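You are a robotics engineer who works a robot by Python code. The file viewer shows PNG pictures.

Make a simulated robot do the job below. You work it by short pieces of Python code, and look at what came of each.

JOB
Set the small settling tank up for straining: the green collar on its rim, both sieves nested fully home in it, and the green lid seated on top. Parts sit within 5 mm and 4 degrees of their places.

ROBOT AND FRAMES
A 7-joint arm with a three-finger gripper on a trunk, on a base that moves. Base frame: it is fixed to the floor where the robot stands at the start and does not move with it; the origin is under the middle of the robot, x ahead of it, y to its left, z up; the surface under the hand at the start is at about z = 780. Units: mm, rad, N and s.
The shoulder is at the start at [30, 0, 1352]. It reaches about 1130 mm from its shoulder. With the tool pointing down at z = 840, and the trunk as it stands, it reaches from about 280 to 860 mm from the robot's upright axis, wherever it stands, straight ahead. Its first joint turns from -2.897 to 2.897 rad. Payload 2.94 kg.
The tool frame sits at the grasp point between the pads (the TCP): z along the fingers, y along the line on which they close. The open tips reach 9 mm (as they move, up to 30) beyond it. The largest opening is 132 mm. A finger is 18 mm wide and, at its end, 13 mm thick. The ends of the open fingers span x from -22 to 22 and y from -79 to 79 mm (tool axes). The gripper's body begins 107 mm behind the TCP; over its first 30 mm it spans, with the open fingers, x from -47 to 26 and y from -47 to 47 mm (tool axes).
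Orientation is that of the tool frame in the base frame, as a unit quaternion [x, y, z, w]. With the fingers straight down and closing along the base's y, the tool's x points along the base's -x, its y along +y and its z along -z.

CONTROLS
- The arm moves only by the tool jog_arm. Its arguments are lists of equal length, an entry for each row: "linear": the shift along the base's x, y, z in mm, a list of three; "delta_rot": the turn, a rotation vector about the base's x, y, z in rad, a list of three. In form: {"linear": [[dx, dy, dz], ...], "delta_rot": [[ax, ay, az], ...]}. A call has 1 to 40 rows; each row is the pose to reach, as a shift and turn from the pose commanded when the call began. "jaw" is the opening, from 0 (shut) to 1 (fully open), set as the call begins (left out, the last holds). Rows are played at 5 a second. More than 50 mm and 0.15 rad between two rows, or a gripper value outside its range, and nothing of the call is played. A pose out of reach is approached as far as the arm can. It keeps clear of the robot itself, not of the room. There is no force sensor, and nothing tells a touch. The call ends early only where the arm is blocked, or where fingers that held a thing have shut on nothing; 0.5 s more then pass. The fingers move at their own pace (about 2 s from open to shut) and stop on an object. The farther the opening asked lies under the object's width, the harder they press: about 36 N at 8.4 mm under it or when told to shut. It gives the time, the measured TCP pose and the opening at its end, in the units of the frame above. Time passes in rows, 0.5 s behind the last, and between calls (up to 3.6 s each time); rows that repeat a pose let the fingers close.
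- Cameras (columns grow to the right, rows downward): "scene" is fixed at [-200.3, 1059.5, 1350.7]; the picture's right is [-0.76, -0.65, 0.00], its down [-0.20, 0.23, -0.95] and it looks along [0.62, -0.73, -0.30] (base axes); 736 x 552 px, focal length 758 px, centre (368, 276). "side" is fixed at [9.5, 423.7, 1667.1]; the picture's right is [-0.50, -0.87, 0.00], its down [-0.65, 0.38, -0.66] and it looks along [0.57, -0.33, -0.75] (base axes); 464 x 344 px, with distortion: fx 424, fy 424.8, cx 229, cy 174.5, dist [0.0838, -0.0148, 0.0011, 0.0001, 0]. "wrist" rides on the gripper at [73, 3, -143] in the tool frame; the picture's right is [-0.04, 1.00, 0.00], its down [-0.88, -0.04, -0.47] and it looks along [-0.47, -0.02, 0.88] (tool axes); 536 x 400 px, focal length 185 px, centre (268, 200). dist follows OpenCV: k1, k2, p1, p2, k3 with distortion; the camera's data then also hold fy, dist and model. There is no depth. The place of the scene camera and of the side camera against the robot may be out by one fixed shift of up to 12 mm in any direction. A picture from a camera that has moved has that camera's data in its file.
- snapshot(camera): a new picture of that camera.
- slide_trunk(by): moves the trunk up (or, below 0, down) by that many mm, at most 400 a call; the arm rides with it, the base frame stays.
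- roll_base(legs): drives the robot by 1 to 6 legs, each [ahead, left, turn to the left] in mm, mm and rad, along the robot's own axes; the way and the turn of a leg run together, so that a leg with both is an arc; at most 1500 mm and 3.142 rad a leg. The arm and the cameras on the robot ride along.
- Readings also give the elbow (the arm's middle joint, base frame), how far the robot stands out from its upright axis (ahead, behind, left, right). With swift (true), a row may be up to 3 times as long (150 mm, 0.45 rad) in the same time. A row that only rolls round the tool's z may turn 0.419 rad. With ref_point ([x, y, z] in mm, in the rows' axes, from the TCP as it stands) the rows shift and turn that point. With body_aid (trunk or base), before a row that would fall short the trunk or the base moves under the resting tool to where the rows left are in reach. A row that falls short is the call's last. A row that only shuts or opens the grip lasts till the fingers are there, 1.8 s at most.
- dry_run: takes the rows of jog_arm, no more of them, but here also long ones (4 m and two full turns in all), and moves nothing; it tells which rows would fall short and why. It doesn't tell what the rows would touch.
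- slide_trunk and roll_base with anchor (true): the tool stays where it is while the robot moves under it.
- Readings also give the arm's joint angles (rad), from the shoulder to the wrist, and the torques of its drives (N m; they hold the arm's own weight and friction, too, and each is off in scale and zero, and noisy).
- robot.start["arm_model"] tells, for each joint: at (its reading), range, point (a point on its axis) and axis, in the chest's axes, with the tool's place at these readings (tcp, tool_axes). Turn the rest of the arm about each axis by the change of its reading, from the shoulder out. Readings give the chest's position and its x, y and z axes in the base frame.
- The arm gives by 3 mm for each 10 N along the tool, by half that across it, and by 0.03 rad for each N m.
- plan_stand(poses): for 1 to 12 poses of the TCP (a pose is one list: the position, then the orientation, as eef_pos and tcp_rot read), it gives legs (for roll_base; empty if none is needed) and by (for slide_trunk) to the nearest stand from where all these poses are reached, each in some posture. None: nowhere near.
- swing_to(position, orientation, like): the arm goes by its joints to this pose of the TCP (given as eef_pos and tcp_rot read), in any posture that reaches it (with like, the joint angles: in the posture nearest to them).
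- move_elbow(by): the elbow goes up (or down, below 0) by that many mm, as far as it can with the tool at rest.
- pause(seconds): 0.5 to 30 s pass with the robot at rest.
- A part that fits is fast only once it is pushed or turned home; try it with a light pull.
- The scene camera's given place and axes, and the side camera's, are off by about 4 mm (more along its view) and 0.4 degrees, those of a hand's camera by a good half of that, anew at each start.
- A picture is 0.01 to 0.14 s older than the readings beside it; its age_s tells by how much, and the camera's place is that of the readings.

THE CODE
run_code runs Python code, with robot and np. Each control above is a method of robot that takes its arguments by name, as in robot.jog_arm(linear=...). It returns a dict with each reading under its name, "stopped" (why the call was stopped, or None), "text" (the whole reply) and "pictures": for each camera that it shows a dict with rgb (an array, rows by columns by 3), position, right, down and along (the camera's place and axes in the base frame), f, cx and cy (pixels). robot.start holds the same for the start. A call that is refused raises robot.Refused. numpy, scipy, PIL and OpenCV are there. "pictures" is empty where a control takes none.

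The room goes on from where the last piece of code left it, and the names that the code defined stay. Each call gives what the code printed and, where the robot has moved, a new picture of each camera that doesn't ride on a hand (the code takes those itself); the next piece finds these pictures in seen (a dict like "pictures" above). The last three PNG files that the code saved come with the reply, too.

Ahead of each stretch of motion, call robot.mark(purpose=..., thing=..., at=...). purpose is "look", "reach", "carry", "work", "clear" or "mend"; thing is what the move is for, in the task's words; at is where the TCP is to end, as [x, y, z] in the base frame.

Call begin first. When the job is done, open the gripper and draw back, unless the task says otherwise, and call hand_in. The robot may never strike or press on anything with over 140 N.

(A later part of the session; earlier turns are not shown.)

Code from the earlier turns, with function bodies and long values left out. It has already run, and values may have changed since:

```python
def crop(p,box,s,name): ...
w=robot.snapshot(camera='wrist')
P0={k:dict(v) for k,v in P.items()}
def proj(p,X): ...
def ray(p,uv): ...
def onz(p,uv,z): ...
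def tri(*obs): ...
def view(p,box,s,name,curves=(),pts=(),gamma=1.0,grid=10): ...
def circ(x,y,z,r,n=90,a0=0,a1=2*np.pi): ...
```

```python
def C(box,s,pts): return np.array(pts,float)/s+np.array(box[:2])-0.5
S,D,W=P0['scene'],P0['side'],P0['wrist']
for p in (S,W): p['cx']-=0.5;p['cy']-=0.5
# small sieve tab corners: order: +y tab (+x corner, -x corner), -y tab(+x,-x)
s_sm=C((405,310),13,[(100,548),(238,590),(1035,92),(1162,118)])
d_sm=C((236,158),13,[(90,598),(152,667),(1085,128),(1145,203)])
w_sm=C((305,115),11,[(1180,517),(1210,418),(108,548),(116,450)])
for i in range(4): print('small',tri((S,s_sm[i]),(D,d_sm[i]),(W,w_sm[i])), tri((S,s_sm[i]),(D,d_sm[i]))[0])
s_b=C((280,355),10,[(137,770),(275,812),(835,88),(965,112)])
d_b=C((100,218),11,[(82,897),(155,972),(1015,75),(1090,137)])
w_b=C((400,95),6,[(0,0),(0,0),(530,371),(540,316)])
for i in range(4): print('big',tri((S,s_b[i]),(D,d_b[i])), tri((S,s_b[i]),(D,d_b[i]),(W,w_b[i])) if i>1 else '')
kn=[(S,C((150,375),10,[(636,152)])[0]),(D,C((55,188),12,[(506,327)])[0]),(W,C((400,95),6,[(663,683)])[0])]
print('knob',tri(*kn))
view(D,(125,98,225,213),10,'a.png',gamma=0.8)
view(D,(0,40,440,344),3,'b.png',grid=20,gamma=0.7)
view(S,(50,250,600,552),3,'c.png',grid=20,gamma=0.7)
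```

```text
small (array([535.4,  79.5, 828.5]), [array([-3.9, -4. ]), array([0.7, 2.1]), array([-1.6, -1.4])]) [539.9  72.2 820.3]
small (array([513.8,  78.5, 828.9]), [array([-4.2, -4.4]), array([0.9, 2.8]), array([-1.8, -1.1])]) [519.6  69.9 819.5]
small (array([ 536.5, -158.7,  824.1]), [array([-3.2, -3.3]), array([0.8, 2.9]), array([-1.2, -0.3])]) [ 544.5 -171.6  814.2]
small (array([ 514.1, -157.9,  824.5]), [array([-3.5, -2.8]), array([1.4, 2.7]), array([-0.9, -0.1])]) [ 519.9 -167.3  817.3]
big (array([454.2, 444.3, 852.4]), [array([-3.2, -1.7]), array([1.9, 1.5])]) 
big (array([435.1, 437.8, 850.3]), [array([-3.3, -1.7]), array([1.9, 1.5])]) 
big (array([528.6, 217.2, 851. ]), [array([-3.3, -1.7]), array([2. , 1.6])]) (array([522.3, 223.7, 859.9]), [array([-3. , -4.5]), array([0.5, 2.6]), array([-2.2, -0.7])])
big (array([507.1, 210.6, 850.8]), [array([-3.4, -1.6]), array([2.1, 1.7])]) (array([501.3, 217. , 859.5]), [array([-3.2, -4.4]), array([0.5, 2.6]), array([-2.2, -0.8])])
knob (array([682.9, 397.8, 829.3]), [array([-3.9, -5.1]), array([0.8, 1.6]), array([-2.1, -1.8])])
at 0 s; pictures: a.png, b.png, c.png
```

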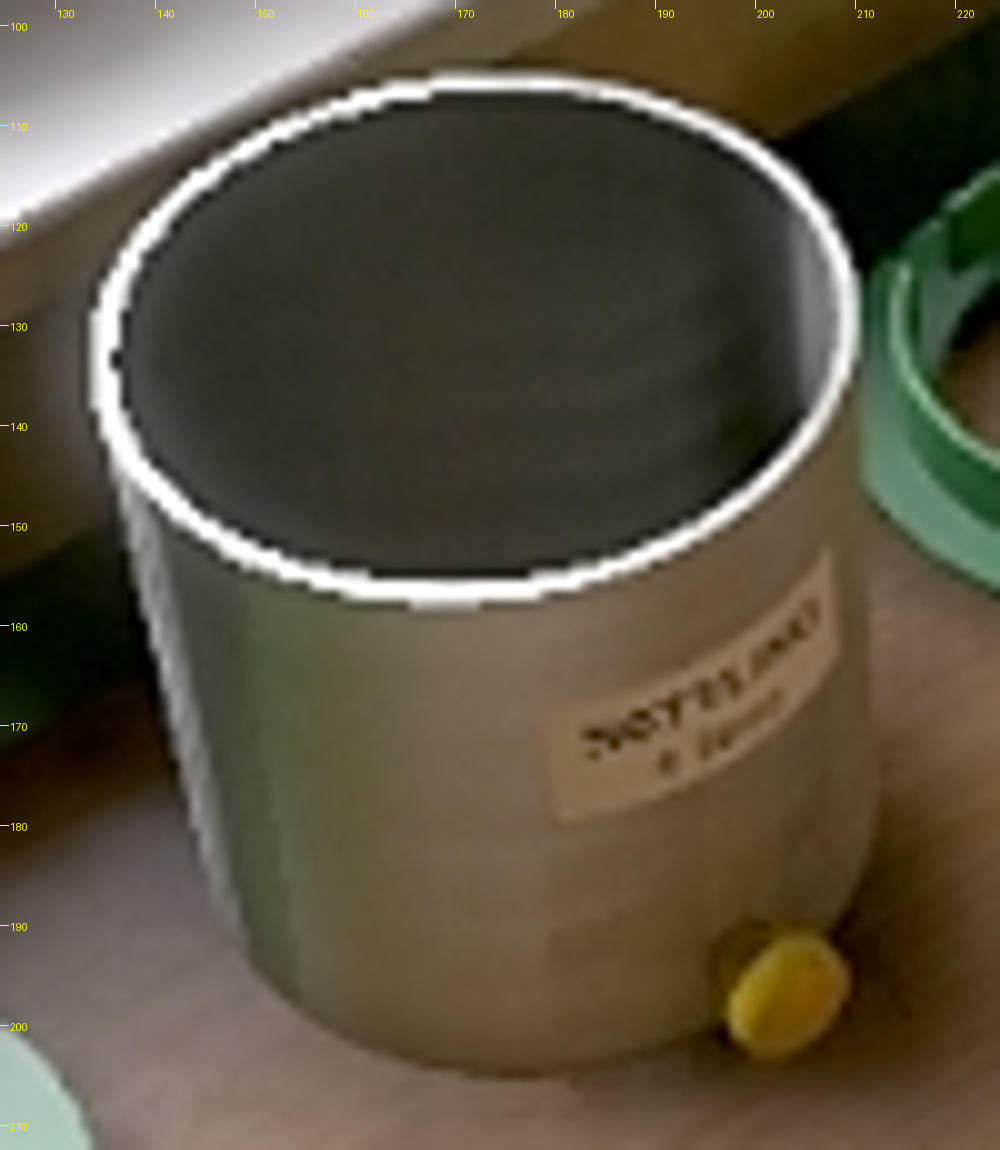

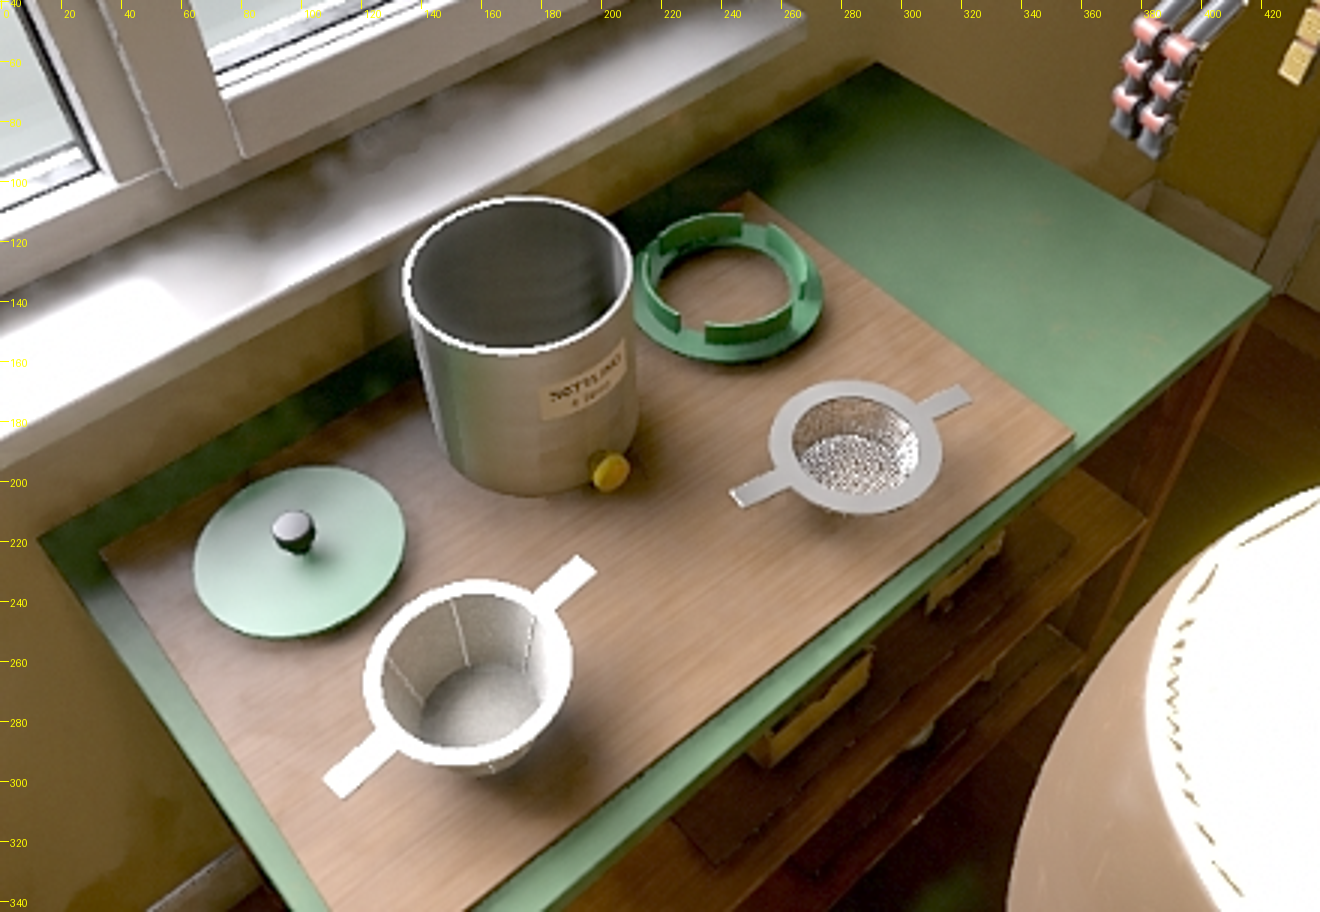

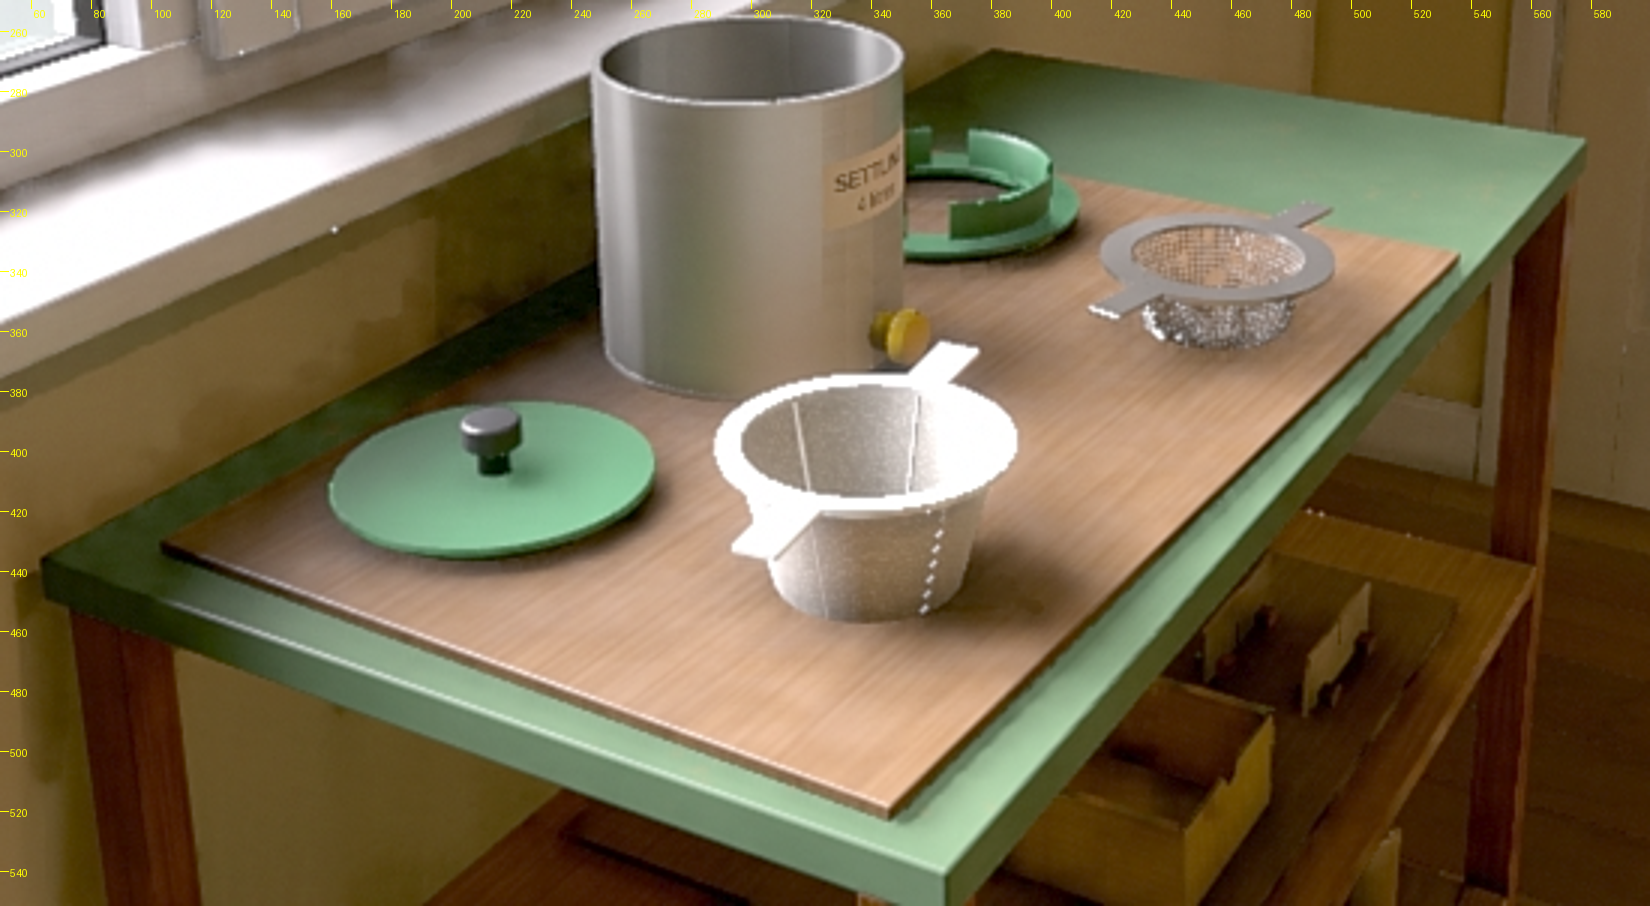

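```python
view(W,(160,120,320,290),7,'a.png',gamma=0.8)
view(S,(505,55,620,180),9,'b.png',gamma=0.7)
view(D,(360,0,464,100),10,'c.png',gamma=0.7)
```

```text
at 0 s; pictures: a.png, b.png, c.png
```

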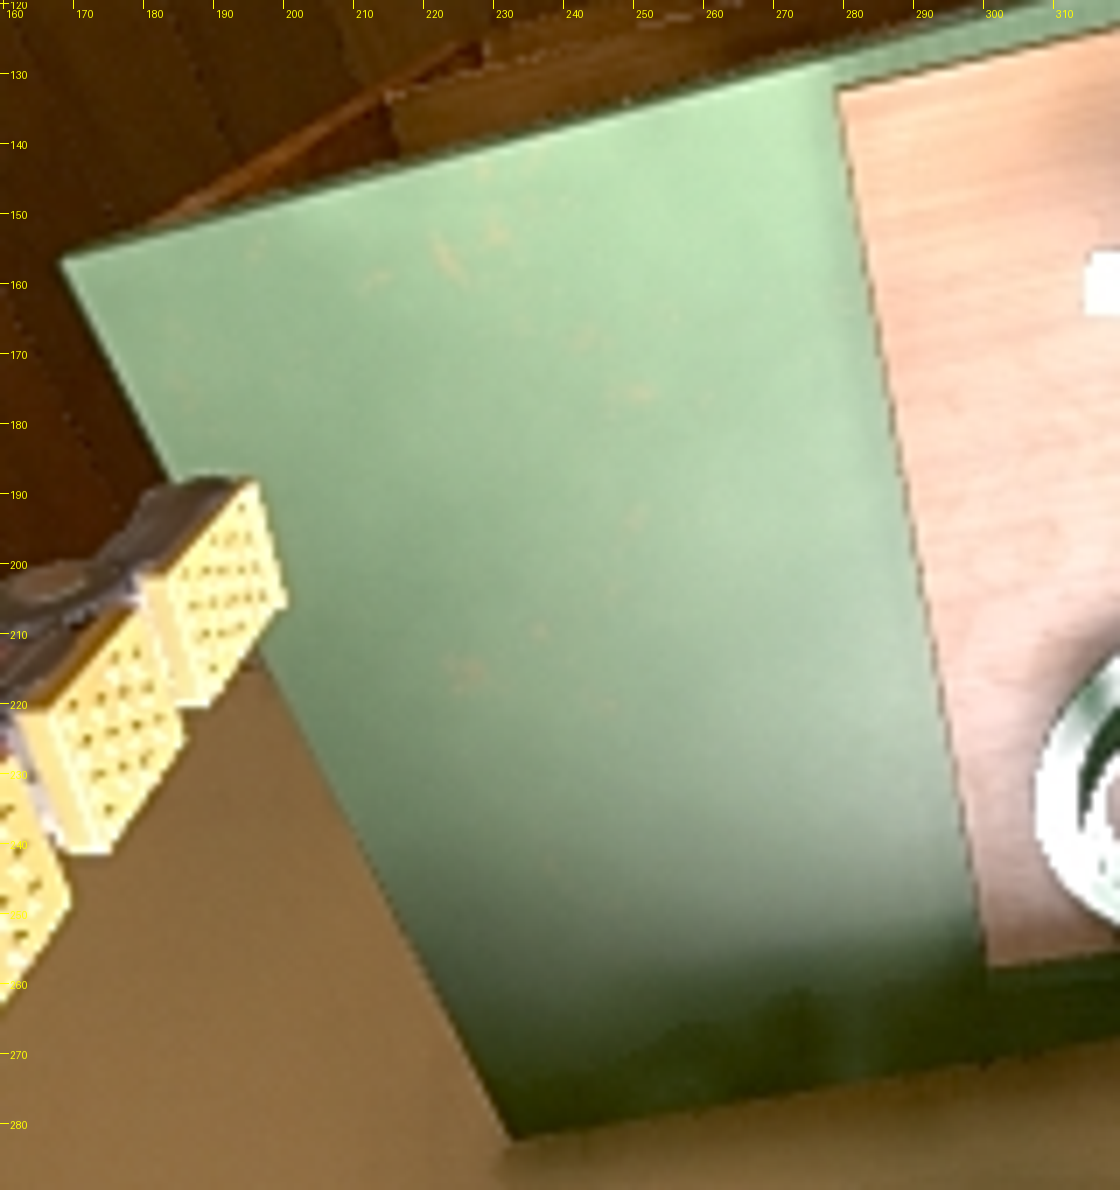

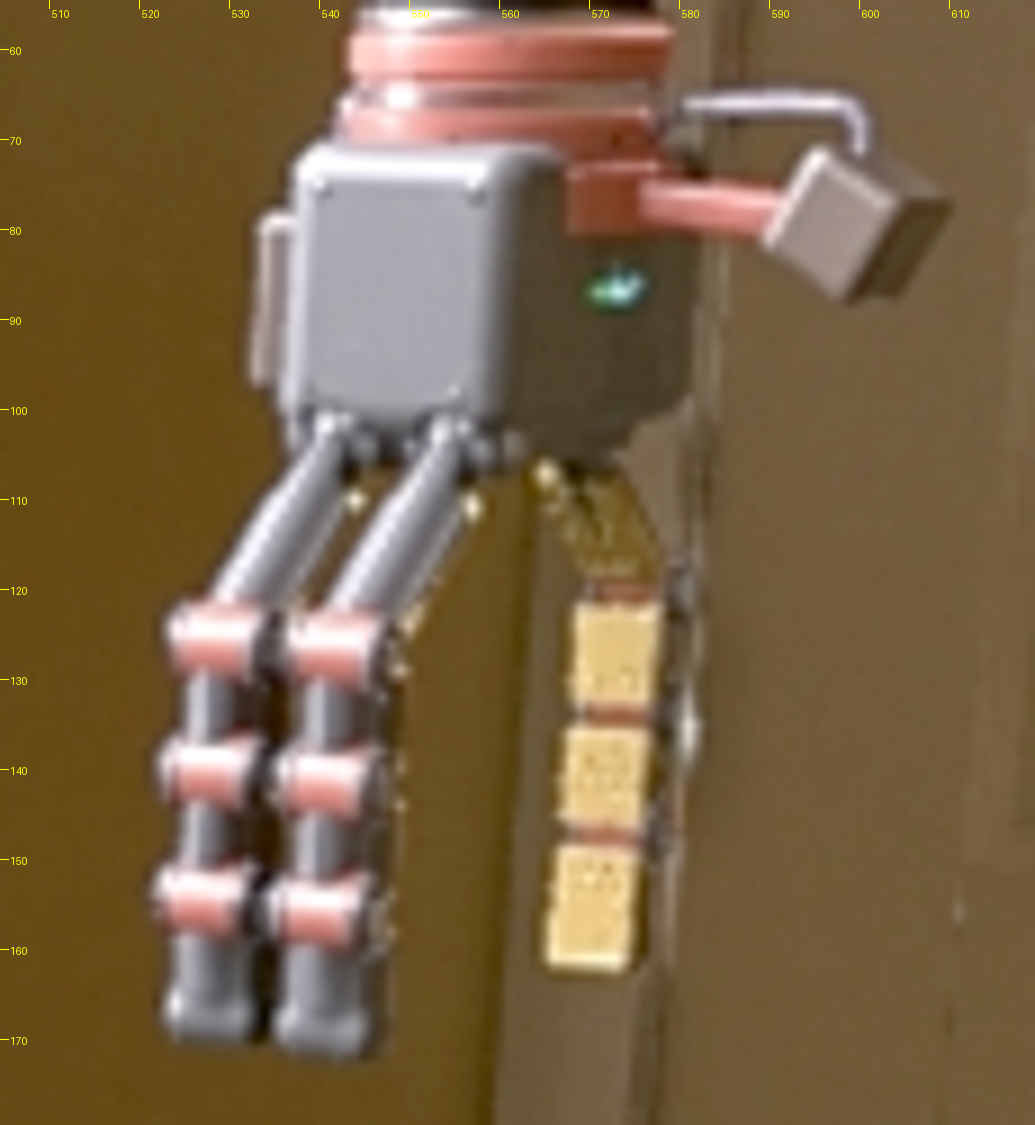

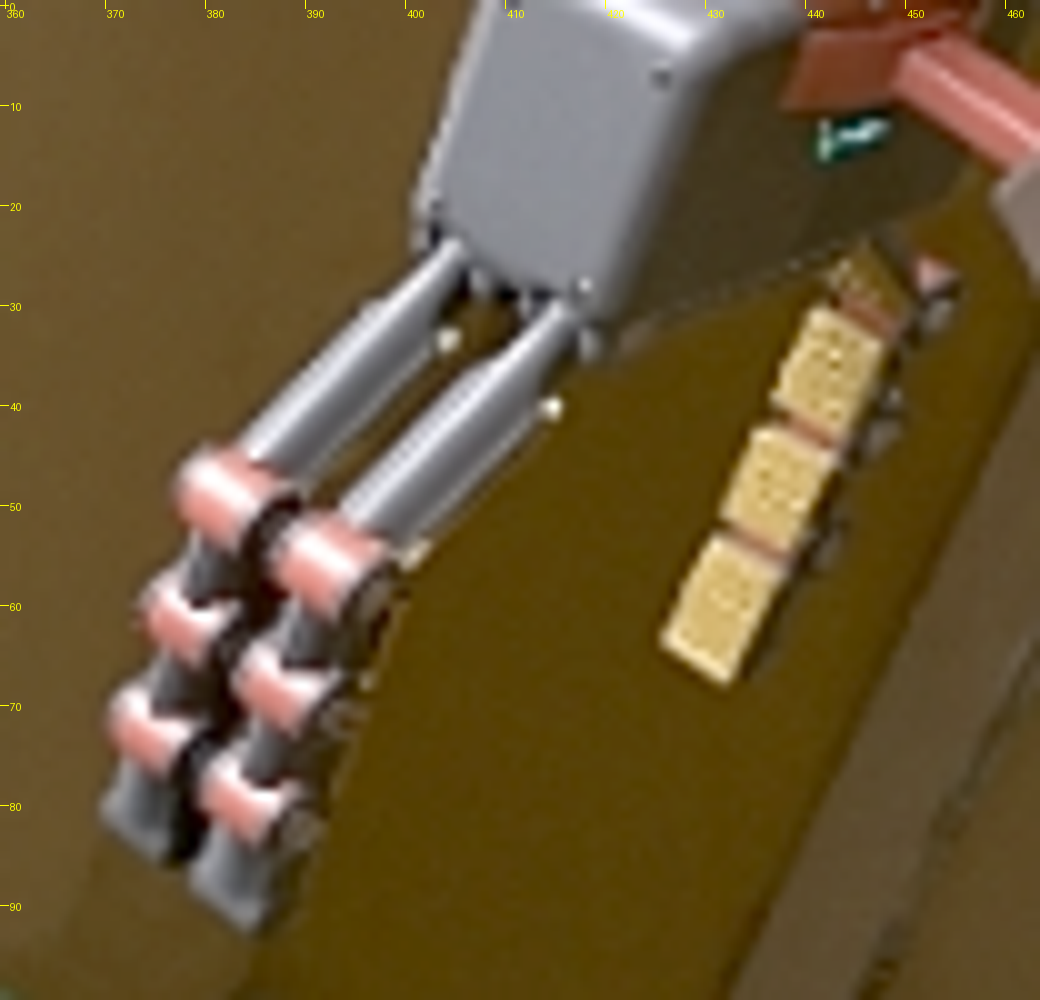

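```python
from scipy.spatial.transform import Rotation as Rot
from scipy.optimize import least_squares
PAR={}  # name:[value, prior mean, sigma]
def par(n,v,s=None):
    v=np.atleast_1d(np.array(v,float)); PAR[n]=[v.copy(),v.copy(),None if s is None else np.broadcast_to(np.array(s,float),v.shape)]
V=lambda n:PAR[n][0]
for c in ('scene','side'): par(c+'_r',[0,0,0],0.005); par(c+'_t',[0,0,0],7)
par('wrist_r',[0,0,0],0.003); par('wrist_t',[0,0,0],1.7)
S['name']='scene';D['name']='side';W['name']='wrist'
def cal(p):
    n=p['name']; q=dict(p); A=np.c_[p['right'],p['down'],p['along']]
    B=A@Rot.from_rotvec(V(n+'_r')).as_matrix()
    q['position']=p['position']+A@V(n+'_t')
    if 'id' in p:
        q['position']=q['position']+V(p['id']+'_t'); B=Rot.from_rotvec(V(p['id']+'_r')).as_matrix()@B
    q['right'],q['down'],q['along']=B.T
    return q
def wid(p,i):
    p['name']='wrist';p['id']=i;par(i+'_t',[0,0,0],0.4);par(i+'_r',[0,0,0],0.0015)
wid(W,'w0')
OBS={}
def optf(tag,p,uv,f,sig=0.5):
    uv=np.atleast_2d(uv); OBS[tag]=lambda:((proj(cal(p),f())-uv)/sig).ravel()
def ocirc(tag,p,uv,f,sig=0.5):
    uv=np.atleast_2d(uv)
    def r():
        x,y,z,R=f(); q=cal(p); X=onz(q,uv,z); a=np.arctan2(X[:,1]-y,X[:,0]-x)
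        g=lambda a:proj(q,np.c_[x+R*np.cos(a),y+R*np.sin(a),np.full(len(a),z)])
        u0=g(a);t=g(a+1e-3)-u0;t/=np.linalg.norm(t,axis=1)[:,None]
        e=uv-u0; return (e[:,0]*t[:,1]-e[:,1]*t[:,0])/sig
    OBS[tag]=r
def solve(names=None,tags=None,show=True):
    names=names or list(PAR); tags=tags or list(OBS)
    def put(x):
        i=0
        for n in names: k=len(PAR[n][0]); PAR[n][0]=x[i:i+k].copy(); i+=k
    def f(x):
        put(x); return np.concatenate([OBS[t]() for t in tags]+[(PAR[n][0]-PAR[n][1])/(PAR[n][2] if PAR[n][2] is not None else 300.) for n in names])
    x0=np.concatenate([V(n) for n in names])
    r=least_squares(f,x0,x_scale='jac',loss='soft_l1',f_scale=2.,max_nfev=40); put(r.x)
    sd=np.sqrt(np.diag(np.linalg.pinv(r.jac.T@r.jac)));i=0
    for n in names:
        k=len(V(n))
        if show is True and not (n[0]=='w' and n[1].isdigit()) or (show and show is not True and n in show): print(n,V(n).round(4 if n.endswith('_r') else 2),'+-',sd[i:i+k].round(4 if n.endswith('_r') else 1))
        i+=k
    print('bad:',{t:round(float(np.sqrt(np.mean(OBS[t]()**2))),1) for t in tags if np.sqrt(np.mean(OBS[t]()**2))>1.3},'cost',r.cost)
def tabs(n):
    x,y,z,a=V(n);L,h=V('tab');a=np.radians(a);u=np.array([np.cos(a),np.sin(a),0]);v=np.array([np.sin(a),-np.cos(a),0]);c=np.array([x,y,z])
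    return np.array([c+L*u+h*v,c+L*u-h*v,c-L*u+h*v,c-L*u-h*v])
par('sm',[525,-40,828,90]);par('big',[478,330,860,108]);par('tab',[119,11])
par('smR',[70,52]);par('bigR',[70,58]);par('tank',[690,160,960]);par('tankR',[82]);par('lid',[683,398,795]);par('lidR',[82]);par('knobz',[829])
par('col',[720,-60,795]);par('colR',[87,73,62]);par('fence',[26]);par('ztab',[780]);par('zboard',[786])
optf('sm_s',S,s_sm,lambda:tabs('sm'));optf('sm_d',D,d_sm,lambda:tabs('sm'));optf('sm_w',W,w_sm,lambda:tabs('sm'))
optf('b_s',S,s_b[[0,2,3]],lambda:tabs('big')[[0,2,3]],.7);optf('b_d',D,d_b,lambda:tabs('big'));optf('b_w',W,w_b[2:],lambda:tabs('big')[2:])
for i,(p,uv) in enumerate(kn): optf('kn%d'%i,p,uv,lambda:[*V('lid')[:2],V('knobz')[0]])
ocirc('smo_s',S,C((405,310),13,[(152,320),(200,237),(330,175),(580,142),(800,160),(1100,255),(1168,360),(1100,447),(900,508),(700,520),(520,505)]),lambda:(*V('sm')[:3],V('smR')[0]))
ocirc('smo_d',D,C((236,158),13,[(262,380),(310,228),(440,138),(610,113),(800,152),(1015,420),(960,582),(830,667),(680,690),(480,650)]),lambda:(*V('sm')[:3],V('smR')[0]))
ocirc('smi_d',D,C((236,158),13,[(363,370),(440,237),(620,182),(780,225),(912,410),(830,565),(650,608),(480,558)]),lambda:(*V('sm')[:3],V('smR')[1]))
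ocirc('smo_w',W,C((305,115),11,[(365,350),(470,228),(600,152),(740,128),(880,160),(975,255),(1002,360),(920,605),(345,660),(400,725)]),lambda:(*V('sm')[:3],V('smR')[0]+.5))
ocirc('bo_s',S,C((280,355),10,[(80,430),(140,315),(300,238),(580,196),(980,272),(1091,410),(1020,535),(850,618),(560,651)]),lambda:(*V('big')[:3],V('bigR')[0]))
ocirc('bi_s',S,C((280,355),10,[(171,420),(250,315),(420,256),(600,235),(240,535),(400,591),(570,607),(720,597)]),lambda:(*V('big')[:3],V('bigR')[1]))
ocirc('bo_d',D,C((100,218),11,[(231,540),(280,375),(440,225),(660,164),(800,192),(1000,460),(930,668),(750,812),(570,850),(430,827)]),lambda:(*V('big')[:3],V('bigR')[0]))
ocirc('bi_d',D,C((100,218),11,[(298,540),(350,380),(490,258),(660,220),(790,250),(880,625),(750,745),(570,784),(380,715)]),lambda:(*V('big')[:3],V('bigR')[1]))
ocirc('t_s',S,C((238,245),8,[(87,212),(200,135),(520,83),(750,107),(893,190),(780,275),(450,317),(200,287)]),lambda:(*V('tank'),V('tankR')[0]))
ocirc('t_d',D,C((125,98),10,[(103,350),(150,232),(290,128),(500,82),(700,122),(820,225),(848,320),(780,468),(640,560),(450,592),(270,560),(150,478)]),lambda:(*V('tank'),V('tankR')[0]))
ocirc('t_w',W,C((400,95),6,[(410,806),(525,787),(630,808),(675,880),(630,985),(510,1075),(320,1131)]),lambda:(*V('tank'),V('tankR')[0]))
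ocirc('tb_s',S,C((238,245),8,[(125,1008),(200,1058),(340,1092),(440,1103)]),lambda:(*V('tank')[:2],V('zboard')[0],V('tankR')[0]+2),1)
ocirc('tb_d',D,C((125,98),10,[(270,985),(380,1052),(520,1075),(660,1055)]),lambda:(*V('tank')[:2],V('zboard')[0],V('tankR')[0]+2),1)
ocirc('l_s',S,C((150,375),10,[(98,385),(180,248),(400,133),(780,88),(1030,130),(1183,280),(1080,440),(850,535),(550,580),(270,545)]),lambda:(*V('lid'),V('lidR')[0]))
ocirc('l_d',D,C((55,188),12,[(114,500),(180,315),(370,150),(620,88),(850,155),(962,360),(880,570),(680,725),(450,772),(220,705)]),lambda:(*V('lid'),V('lidR')[0]))
ocirc('l_w',W,C((400,95),6,[(415,675),(480,585),(590,515),(700,489),(780,510),(804,570),(750,675),(650,748)]),lambda:(*V('lid'),V('lidR')[0]))
ocirc('co_s',S,C((335,280),14,[(440,293),(1000,440),(1048,520),(960,640),(750,718),(450,756),(260,750)]),lambda:(*V('col'),V('colR')[0]))
ocirc('co_d',D,C((203,103),14,[(680,168),(960,355),(998,480),(940,650),(780,762),(570,800),(340,762),(170,668),(135,310)]),lambda:(*V('col'),V('colR')[0]))
ocirc('co_w',W,C((298,195),14,[(580,150),(420,190),(290,285),(180,410),(138,550),(175,690)]),lambda:(*V('col'),V('colR')[0]))
ft=lambda:(*V('col')[:2],V('col')[2]+V('fence')[0],V('colR')[1])
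ocirc('cf_s',S,C((335,280),14,[(300,186),(560,190),(720,217),(850,275),(800,465),(700,498),(580,520),(460,528)]),ft)
ocirc('cf_d',D,C((203,103),14,[(250,210),(390,138),(560,120),(770,178),(890,295),(830,540),(720,606),(550,635),(300,575),(200,480),(165,370)]),ft)
ocirc('cf_w',W,C((298,195),14,[(350,812),(550,855),(650,845),(830,765),(900,700),(540,315),(340,440)]),ft)
ocirc('ci_d',D,C((203,103),14,[(570,255),(700,280),(800,355),(845,460),(400,660),(235,400)]),lambda:(*V('col'),V('colR')[2]))
# table and board corners
bs=lambda *a:C((50,250),3,[a]); bd=lambda *a:C((0,40),3,[a]); bw=lambda *a:C((160,120),7,[a])
TP={'T1':('ztab',[(S,bs(1587,139)),(D,bd(1272,288)),(W,bw(60,260))]),'T2':('ztab',[(S,bs(993,48)),(D,bd(877,62)),(W,bw(512,1140))]),'T3':('ztab',[(S,bs(41,560)),(D,bd(37,540))]),
 'B1':('zboard',[(S,bs(1459,254)),(D,bd(1075,435)),(W,bw(838,92))]),'B2':('zboard',[(D,bd(750,191)),(W,bw(987,968))]),'B3':('zboard',[(S,bs(161,541)),(D,bd(101,553))])}
for n,(zn,ob) in TP.items():
    par(n,tri(*[(p,u[0]) for p,u in ob])[0][:2])
    for p,u in ob: optf(n+p['name'],p,u,lambda n=n,zn=zn:[*V(n),V(zn)[0]],.7)
st=robot.start
def toolpts(r,pts): return np.array(r['eef_pos'])+Rot.from_quat(r['tcp_rot']).apply(np.array(pts,float))
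print(st['eef_pos'],st['tcp_rot'])
pad=toolpts(st,[(-9,-66,9),(9,-66,9)])
print(proj(S,pad),C((505,55),9,[(546,964),(629,970)]));print(proj(D,pad),C((360,0),10,[(660,645),(728,688)]));print(proj(W,pad),C((160,120),7,[(288,603),(256,482)]))
solve()
```

```text
[460.7, -273.2, 1131.8] [0.0, 1.0, 0.0, 0.0]
[[565.66500149 154.79954839]
 [574.14386988 155.70001399]] [[565.16666667 161.61111111]
 [574.38888889 162.27777778]]
[[430.96619915  65.57353958]
 [437.65665277  69.87676436]] [[425.5  64. ]
 [432.3  68.3]]
[[196.44231485 200.78772079]
 [191.93786646 183.32988548]] [[200.64285714 205.64285714]
 [196.07142857 188.35714286]]
scene_r [ 0.0067 -0.0022 -0.0005] +- [0.0017 0.0024 0.0018]
scene_t [ 1.41 -6.94 -0.44] +- [3.9 3.3 5.9]
side_r [-0.0018  0.0044  0.0039] +- [0.0024 0.0025 0.0023]
side_t [ 2.   -1.09 -4.65] +- [3.3 3.2 3.6]
wrist_r [ 0.0026 -0.001  -0.0011] +- [0.0026 0.0023 0.0023]
wrist_t [ 0.17 -0.14  0.62] +- [1.7 1.6 1.7]
sm [521.38 -42.11 837.18  89.71] +- [2.3 2.  3.  0.2]
big [474.83 327.97 866.83 107.62] +- [2.4 2.9 2.9 0.3]
tab [117.35  10.83] +- [0.6 0.3]
smR [72.37 53.22] +- [0.4 0.6]
bigR [73.12 60.2 ] +- [0.4 0.4]
tank [718.12 162.43 972.55] +- [2.9 2.5 2.7]
tankR [88.1] +- [0.5]
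lid [680.09 393.06 807.29] +- [3.1 3.2 3.3]
lidR [83.34] +- [0.5]
knobz [835.81] +- [3.2]
col [763.32 -60.92 809.5 ] +- [3.1 2.2 3.3]
colR [96.78 76.82 64.92] +- [0.7 0.5 0.8]
fence [25.92] +- [0.5]
ztab [784.17] +- [3.7]
zboard [793.89] +- [3.3]
T1 [ 510.53 -540.14] +- [2.8 3.8]
T2 [1021.35 -433.55] +- [5.2 4. ]
T3 [814.29 575.13] +- [4.4 4. ]
B1 [ 459.81 -241.2 ] +- [2.4 2.4]
B2 [ 888.3  -171.01] +- [4.3 3. ]
B3 [768.16 534.09] +- [3.9 3.8]
bad: {} cost 32.18868190016961
at 0 s; pictures: none, as the robot has not moved
```

```python
cS,cD,cW=cal(S),cal(D),cal(W)
a=C((505,55),9,[(546,964),(629,970),(556,843),(639,848)]);b=C((360,0),10,[(660,645),(728,688),(712,532),(783,570)]);c=C((160,120),7,[(288,603),(256,482),(208,703),(160,575)])
for i in range(4):
    X,e=tri((cS,a[i]),(cD,b[i]),(cW,c[i]));print(X-st['eef_pos'],e)
    d=ray(W,c[i])[0]; t=(st['eef_pos'][1]-66-W['position'][1])/d[1]; print('  w only',(W['position']+t*d-st['eef_pos']).round(1))
x,y,z=V('col');zt=z+V('fence')[0]
ang=lambda X,c:(np.degrees(np.arctan2(X[:,1]-c[1],X[:,0]-c[0])).round(1),np.hypot(X[:,1]-c[1],X[:,0]-c[0]).round(1))
print(ang(onz(cD,C((203,103),14,[(333,585),(447,625),(860,515),(915,430),(745,162),(627,123),(232,222),(175,298)]),zt),(x,y)))
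print(ang(onz(cS,C((335,280),14,[(245,517),(440,527),(531,188),(357,183)]),zt),(x,y)))
print(ang(onz(cW,C((298,195),14,[(497,320),(385,393),(708,830),(812,778)]),zt),(x,y)))
print(st['text'])
print(w['text'],w['taken'])
```

```text
[ 10.  -61.2  -4.3] [array([-0. , -0.2]), array([-0.5, -0.1]), array([-0.7, -1. ])]
  w only [ 18.1 -66.  -15.4]
[ -8.5 -61.3  -3.9] [array([-0.5, -0.1]), array([-0.3, -0.2]), array([-1. , -1.8])]
  w only [ -1.3 -66.  -14.8]
[  9.2 -61.6  22.2] [array([ 0.4, -0.2]), array([-0.5,  0.4]), array([-0.7,  0.4])]
  w only [ 15.2 -66.   13.7]
[ -8.7 -62.5  22.8] [array([-0.2, -0.4]), array([-0.4,  0.4]), array([-1.2, -0.5])]
  w only [ -3.9 -66.   15.9]
(array([ 115.9,  134.9, -154.4, -134. ,  -65.7,  -45.3,   24.7,   44. ]), array([75.5, 76.3, 76.9, 78.4, 77.7, 78.6, 77.6, 77.9]))
(array([114.5, 135.8, -65.4, -45.2]), array([74.2, 75.8, 76.7, 76.5]))
(array([-155.5, -135.8,   25. ,   44.2]), array([80. , 77.5, 77.4, 77. ]))
t: 0.0
eef_pos: [460.7, -273.2, 1131.8]
tcp_rot: [0.0, 1.0, 0.0, 0.0]
finger_gap: 131.8
joint angles: [0.552, 0.225, 0.463, 1.834, -0.007, 0.613, -0.546]
joint torques: [-0.51, -23.56, -18.79, -7.58, 0.04, -0.13, 0.22]
elbow: [221.2, -113.3, 1717.1]
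trunk travel left (down, up): [-415.0, 125.0]
robot x, y, heading: [-0.3, -0.8, -0.002]
stands out: [527.0, 270.0, 270.0, 361.0]
chest position: [7.2, -11.0, 1352.3]
chest axes: [[1.0, 0.0002, -0.0054], [-0.0001, 1.0, 0.0085], [0.0054, -0.0085, 0.9999]]
taken
at 0 s; pictures: none, as the robot has not moved
```

```python
def rect(x0,x1,y,z0,z1): return [(x0,y,z0),(x1,y,z0),(x1,y,z1),(x0,y,z1),(x0,y,z0)]
am=st['arm_model']; CA=np.array(st['chest axes']).T
R0=CA@np.array(am['tool_axes']).T; print(R0.round(4))
Aw=np.c_[W['right'],W['down'],W['along']]
MOUNT=R0.T@Aw; print(MOUNT.T.round(4), R0.T@(W['position']-st['eef_pos']))
tp=lambda pts:np.array(st['eef_pos'])+np.array(pts,float)@R0.T
cv=[tp(rect(-9,9,-66,9,-17)),tp(rect(4,22,66,9,-17)),tp(rect(-22,-4,66,9,-17))]
view(W,(325,155,445,290),8,'a.png',gamma=0.6,curves=cv)
view(W,(110,170,230,290),8,'b.png',gamma=1,curves=cv)
```

```text
[[-1.0001e+00 -3.0000e-04  4.6000e-03]
 [-3.0000e-04  1.0000e+00 -7.1000e-03]
 [-4.6000e-03 -7.1000e-03 -9.9990e-01]]
[[-0.0435  0.9991 -0.0095]
 [-0.8807 -0.0428 -0.4717]
 [-0.4717 -0.0123  0.8816]] [  72.03537385    3.59149464 -145.35083045]
at 0 s; pictures: a.png, b.png
```

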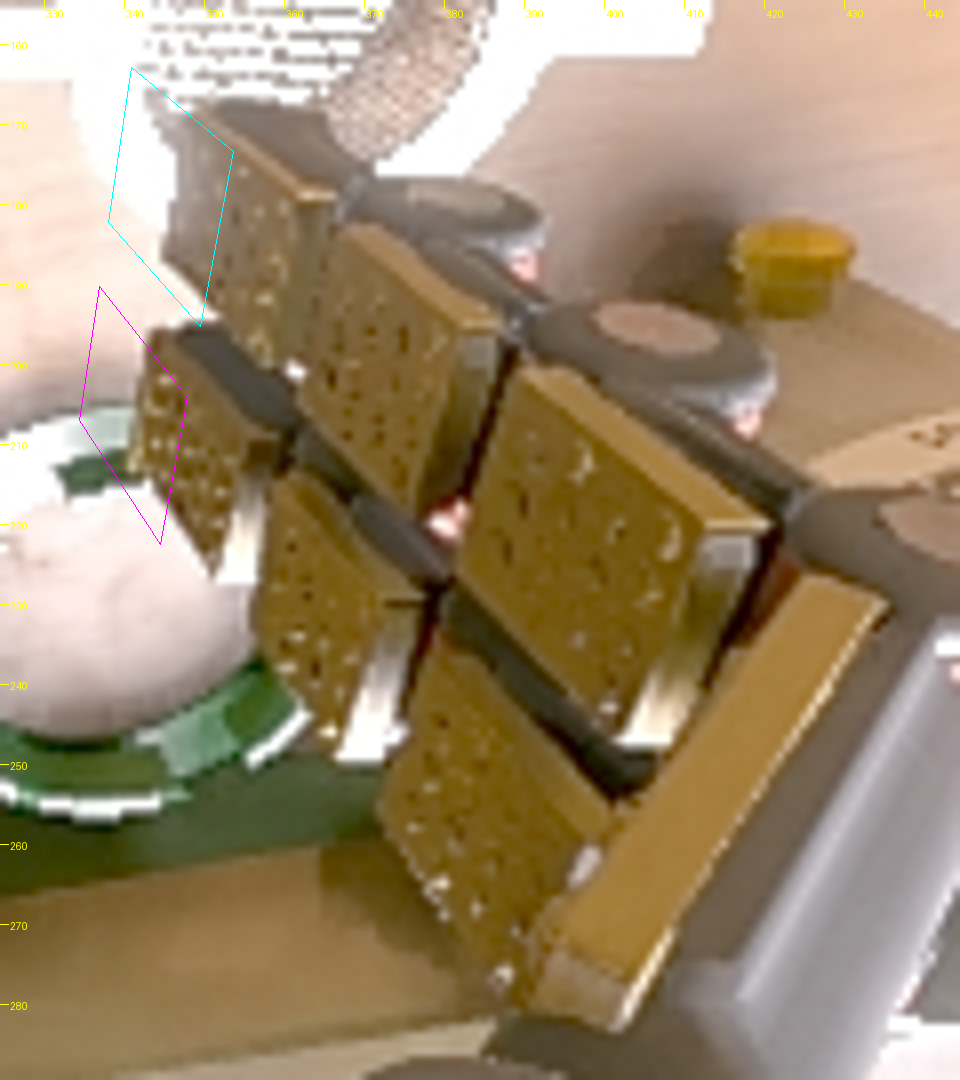

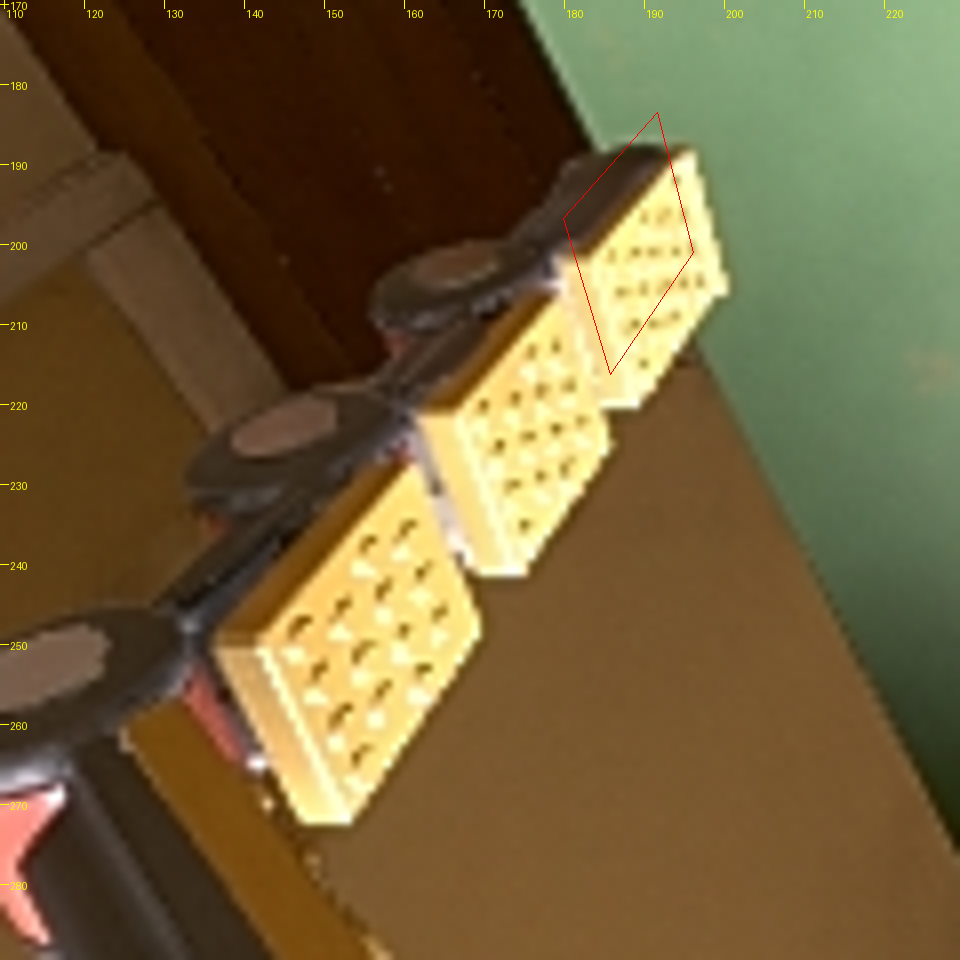

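```python
PAR['wrist_t'][2]=np.full(3,3.5);PAR['wrist_r'][2]=np.full(3,0.004)
par('tipz',[9],1.0);par('padlen',[26],2)
def tpw(p,r,R,pts): # tool points, with this picture's pose correction
    i=p['id']; return p['position']+V(i+'_t')+Rot.from_rotvec(V(i+'_r')).apply(np.array(r['eef_pos'])+np.array(pts,float)@R.T-p['position'])
sing=lambda:tpw(W,st,R0,[(-9,-65.9,V('tipz')[0]),(9,-65.9,V('tipz')[0]),(-9,-65.9,V('tipz')[0]-V('padlen')[0]),(9,-65.9,V('tipz')[0]-V('padlen')[0])])
optf('pad_s',S,a,sing);optf('pad_d',D,b,sing);optf('pad_w',W,C((110,170),8,[(728,292),(692,150),(636,407),(583,257)]),sing)
dbl=lambda:tpw(W,st,R0,[(4,65.9,V('tipz')[0]),(-4,65.9,V('tipz')[0]),(-22,65.9,V('tipz')[0]),(22,65.9,V('tipz')[0]-V('padlen')[0]),(-4,65.9,V('tipz')[0]-V('padlen')[0]),(-22,65.9,V('tipz')[0]-V('padlen')[0])])
optf('pad_w2',W,C((325,155),8,[(162,260),(150,330),(127,465),(302,194),(248,434),(217,583)]),dbl)
solve()
```

```text
scene_r [ 0.0059 -0.0025 -0.0023] +- [0.0017 0.0023 0.0016]
scene_t [ 4.5  -3.54  0.43] +- [3.7 2.7 5.5]
side_r [-0.0024  0.0051  0.0023] +- [0.0022 0.0024 0.0019]
side_t [ 4.38  1.24 -1.48] +- [2.9 2.4 3.3]
wrist_r [ 0.003  -0.0015 -0.0024] +- [0.0024 0.0024 0.0018]
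wrist_t [-4.15 -3.52  3.57] +- [0.5 0.6 1. ]
sm [520.22 -45.66 831.9   89.76] +- [1.1 1.2 1.9 0.2]
big [473.34 325.13 861.6  107.65] +- [1.6 2.4 1.9 0.2]
tab [117.56  10.85] +- [0.5 0.3]
smR [72.54 53.29] +- [0.4 0.6]
bigR [73.18 60.25] +- [0.4 0.4]
tank [717.13 159.76 967.31] +- [1.8 1.9 1.7]
tankR [88.18] +- [0.5]
lid [678.72 390.52 801.67] +- [2.2 2.7 2.2]
lidR [83.42] +- [0.4]
knobz [830.25] +- [2.2]
col [762.73 -64.29 803.84] +- [1.9 1.4 2.1]
colR [97.01 76.96 64.97] +- [0.6 0.5 0.8]
fence [25.97] +- [0.5]
ztab [778.22] +- [2.6]
zboard [788.33] +- [2.2]
T1 [ 510.02 -545.58] +- [1.7 2.7]
T2 [1021.83 -437.89] +- [3.9 3.1]
T3 [812.94 572.93] +- [3.6 3.5]
B1 [ 458.74 -245.42] +- [1.4 1.7]
B2 [ 887.99 -174.59] +- [3.3 2.3]
B3 [766.49 531.96] +- [3.2 3.3]
tipz [8.71] +- [1.]
padlen [25.75] +- [0.4]
bad: {'pad_w': 1.6} cost 53.91313784269407
at 0 s; pictures: none, as the robot has not moved
```

```python
RD=Rot.from_quat([0,1,0,0])
def Ryaw(psi): return Rot.from_euler('z',psi-180,degrees=True)*RD
CMD={'p':np.array(st['eef_pos']),'R':RD}
LOG=[]
def rows(pts,R=None,v=42,acc=16,blend=40,rspan=(0,1),hold=0):
    P_=[CMD['p']]+[np.array(q,float) for q in pts]; path=[P_[0]]
    for i in range(1,len(P_)-1):
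        a,b,c=P_[i-1:i+2];la,lc=np.linalg.norm(a-b),np.linalg.norm(c-b)
        s=b+(a-b)/la*min(blend,la*(.5 if i>1 else .7));e=b+(c-b)/lc*min(blend,lc*(.5 if i<len(P_)-2 else .7))
        path+=[(1-t)**2*s+2*t*(1-t)*b+t*t*e for t in np.linspace(0,1,12)]
    path=np.array(path+[P_[-1]]); s=np.r_[0,np.cumsum(np.linalg.norm(np.diff(path,axis=0),axis=1)+1e-9)]
    rv=np.zeros(3) if R is None else (R*CMD['R'].inv()).as_rotvec()
    for n in range(1,41):
        k=np.arange(n); sp=np.minimum(v,np.minimum((k+.7)*acc,(n-k-.3)*acc)); f=np.cumsum(sp)/sp.sum()
        g=np.clip((f-rspan[0])/(rspan[1]-rspan[0]),0,1)
        if sp.sum()>=s[-1] and np.diff(np.r_[0,g]).max()*np.linalg.norm(rv)<0.14: break
    L=np.c_[[np.interp(f*s[-1],s,path[:,i]) for i in range(3)]].T-CMD['p']; Rr=g[:,None]*rv
    return np.r_[L,np.repeat(L[-1:],hold,0)].tolist(),np.r_[Rr,np.repeat(Rr[-1:],hold,0)].tolist()
def rep(r):
    LOG.append(r); print('t',r['t'],'stopped',r['stopped'],'pos',r['eef_pos'],'cmd',CMD['p'].round(1),'rot',r['tcp_rot'],'gap',r['finger_gap'],'\n q',r['joint angles'],'tau',r['joint torques'],'chest',r['chest position'])
def go(pts,R=None,jaw=None,**k):
    L,Rr=rows(pts,R,**k); kw={} if jaw is None else {'jaw':jaw}
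    r=robot.jog_arm(linear=L,delta_rot=Rr,**kw)
    CMD['p']=CMD['p']+np.array(L[-1]);CMD['R']=Rot.from_rotvec(Rr[-1])*CMD['R']; rep(r)
    if r['stopped']: print(r['text'])
    return r
def grip(j):
    r=robot.jog_arm(linear=[[0,0,0]],delta_rot=[[0,0,0]],jaw=j); rep(r); return r
def dry(poses):
    L=[(np.array(p)-CMD['p']).tolist() for p,_ in poses];Rr=[(Ryaw(a)*CMD['R'].inv()).as_rotvec().tolist() for _,a in poses]
    print(robot.dry_run(linear=L,delta_rot=Rr)['text'])
def fk(r):
    T=np.eye(4)
    for q,q0,pt,ax in zip(r['joint angles'],am['at'],am['point'],am['axis']):
        ax=np.array(ax)/np.linalg.norm(ax);M=np.eye(4);M[:3,:3]=Rot.from_rotvec(ax*(q-q0)).as_matrix();M[:3,3]=pt-M[:3,:3]@pt;T=T@M
    CA=np.array(r['chest axes']).T
    return np.array(r['chest position'])+CA@(T[:3,:3]@am['tcp']+T[:3,3]), CA@T[:3,:3]@np.array(am['tool_axes']).T
U=lambda a:np.array([np.cos(np.radians(a)),np.sin(np.radians(a)),0])
dry([((749,-139,930),170),((749,-139,838),170),((749,-139,1060),170),((704,85,1060),170),((704,85,1005),170),((704,85,1080),170),((504,228,1000),107.6),((504,228,885),107.6),((504,228,1130),107.6),((776,76,1130),125),((776,76,1000),125),((776,76,1100),125),((520,-148,1000),90),((520,-148,855),90),((520,-148,1100),90),((633,101,1100),35),((633,101,1000),35),((633,101,1100),35),((679,390,1100),90),((679,390,840),90),((679,390,1100),90),((717,160,1100),90),((717,160,1040),90)])
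```

```text
Traceback (most recent call last):
  File "code12", line 40, in <module>
    dry([((749,-139,930),170),((749,-139,838),170),((749,-139,1060),170),((704,85,1060),170),((704,85,1005),170),((704,85,1080),170),((504,228,1000),107.6),((504,228,885),107.6),((504,228,1130),107.6),((776,76,1130),125),((776,76,1000),125),((776,76,1100),125),((520,-148,1000),90),((520,-148,855),90),((520,-148,1100),90),((633,101,1100),35),((633,101,1000),35),((633,101,1100),35),((679,390,1100),90),((679,390,840),90),((679,390,1100),90),((717,160,1100),90),((717,160,1040),90)])
    ~~~^^^^^^^^^^^^^^^^^^^^^^^^^^^^^^^^^^^^^^^^^^^^^^^^^^^^^^^^^^^^^^^^^^^^^^^^^^^^^^^^^^^^^^^^^^^^^^^^^^^^^^^^^^^^^^^^^^^^^^^^^^^^^^^^^^^^^^^^^^^^^^^^^^^^^^^^^^^^^^^^^^^^^^^^^^^^^^^^^^^^^^^^^^^^^^^^^^^^^^^^^^^^^^^^^^^^^^^^^^^^^^^^^^^^^^^^^^^^^^^^^^^^^^^^^^^^^^^^^^^^^^^^^^^^^^^^^^^^^^^^^^^^^^^^^^^^^^^^^^^^^^^^^^^^^^^^^^^^^^^^^^^^^^^^^^^^^^^^^^^^^^^^^^^^^^^^^^^^^^^^^^^^^^^^^^^^^^^^^^^^^^^^^^^^^^^^^^^^^^^^^^^^^^^^^^^^^^^^^^^^^^^^^^^^^^^^^^^^^^^^^^^^^^^^^^^^^^^^^^^^^^^^^^^^^^^^^^^^
  File "code12", line 32, in dry
    print(robot.dry_run(linear=L,delta_rot=Rr)['text'])
          ~~~~~~~~~~~~~^^^^^^^^^^^^^^^^^^^^^^^
Refused: row 21 goes too far
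at 0 s; pictures: scene, side
```

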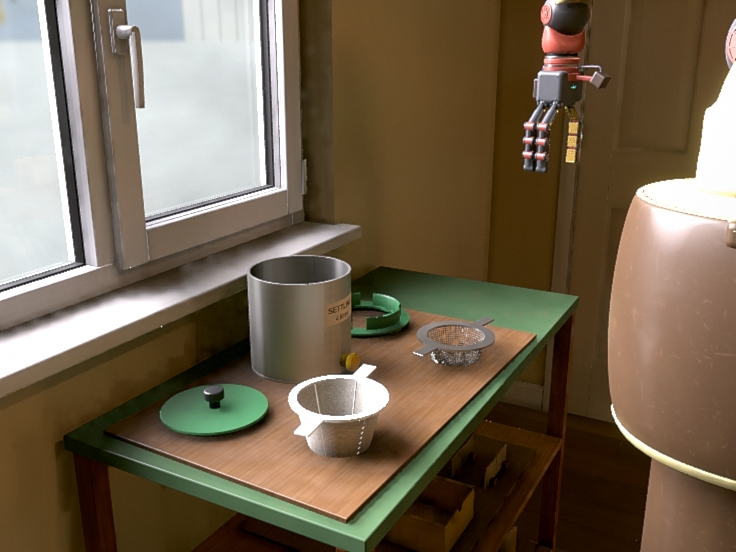

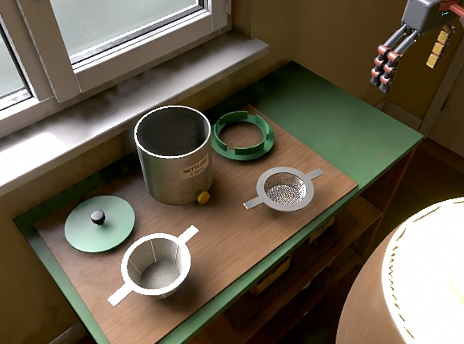

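```python
dry([((749,-139,930),170),((749,-139,838),170),((749,-139,1060),170),((704,85,1060),170),((704,85,1005),170),((704,85,1080),170),((504,228,1000),107.6),((504,228,885),107.6),((504,228,1130),107.6),((776,76,1130),125),((776,76,1000),125),((776,76,1100),125)])
dry([((520,-148,1000),90),((520,-148,855),90),((520,-148,1100),90),((633,101,1100),35),((633,101,1000),35),((633,101,1100),35),((679,390,1100),90),((679,390,840),90),((679,390,1100),90),((717,160,1100),90),((717,160,1040),90)])
print(tri((cS,(360,226)),(cD,(268,46))))
```

```text
every row is in reach
every row is in reach
(array([ 949.7, -269.4,  933.6]), [array([0.2, 0.1]), array([-0.1, -0.1])])
at 0 s; pictures: scene, side
```

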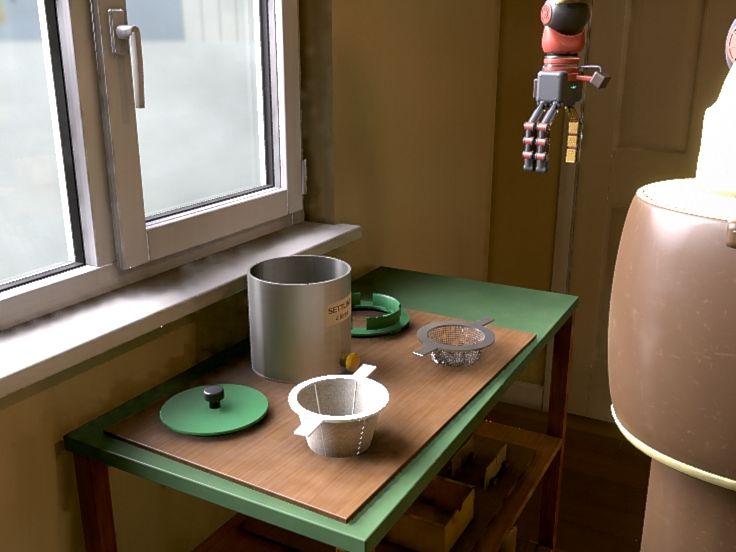

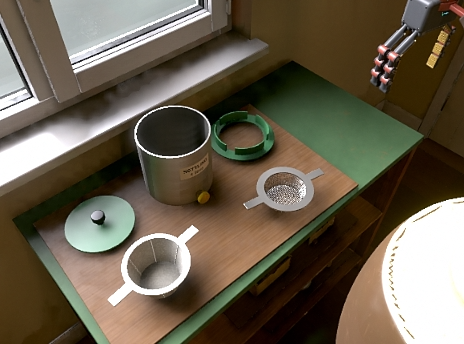

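```python
robot.mark(purpose='reach',thing='green collar',at=[749.5,-138.5,838])
r1=go([(735,-145,965),(749.5,-138.5,900)],Ryaw(170),jaw=0.32,blend=60)
WP={}
def snapw(i,r):
    p=robot.snapshot(camera='wrist')['pictures']['wrist'];p['cx']-=.5;p['cy']-=.5;wid(p,i);p['read']=r;WP[i]=p
    pf,Rf=fk(r);A=np.c_[p['right'],p['down'],p['along']]
    print('fk',pf.round(1),'rot err fk',(Rot.from_matrix(Rf)*CMD['R'].inv()).as_rotvec().round(4));print((Rf.T@A).T.round(4).tolist(),(Rf.T@(p['position']-r['eef_pos'])).round(1))
    return p
def snapf():
    s=robot.snapshot(camera='scene')['pictures']['scene'];s['cx']-=.5;s['cy']-=.5;s['name']='scene'
    d=robot.snapshot(camera='side')['pictures']['side'];d['name']='side';return s,d
W1=snapw('w1',r1);S1,D1=snapf()
def colcurves(c,fz=None):
    x,y,z=c;Ro,Rf,Ri=V('colR');return [circ(x,y,z,Ro),circ(x,y,z+V('fence')[0],Rf),circ(x,y,z,Ri)]
view(cal(W1),(0,0,536,400),3,'a.png',curves=colcurves(V('col')),grid=20,gamma=.8)
```

```text
t 3.6 stopped None pos [749.6, -134.1, 899.1] cmd [ 749.5 -138.5  900. ] rot [0.086, 0.996, 0.0, -0.001] gap 42.0 
 q [0.175, 1.054, 0.34, 1.037, -0.007, 0.702, 0.003] tau [-0.88, -39.74, -23.25, -8.45, -0.04, -0.23, 0.14] chest [9.6, -12.7, 1351.5]
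fk [ 745.2 -128.6  905.2] rot err fk [-0.0063 -0.006   0.0022]
[[-0.0439, 0.9991, -0.0074], [-0.883, -0.0424, -0.4679], [-0.4677, -0.014, 0.8837]] [  71.9    2.4 -144.6]
at 4 s; pictures: scene, side, a.png
```

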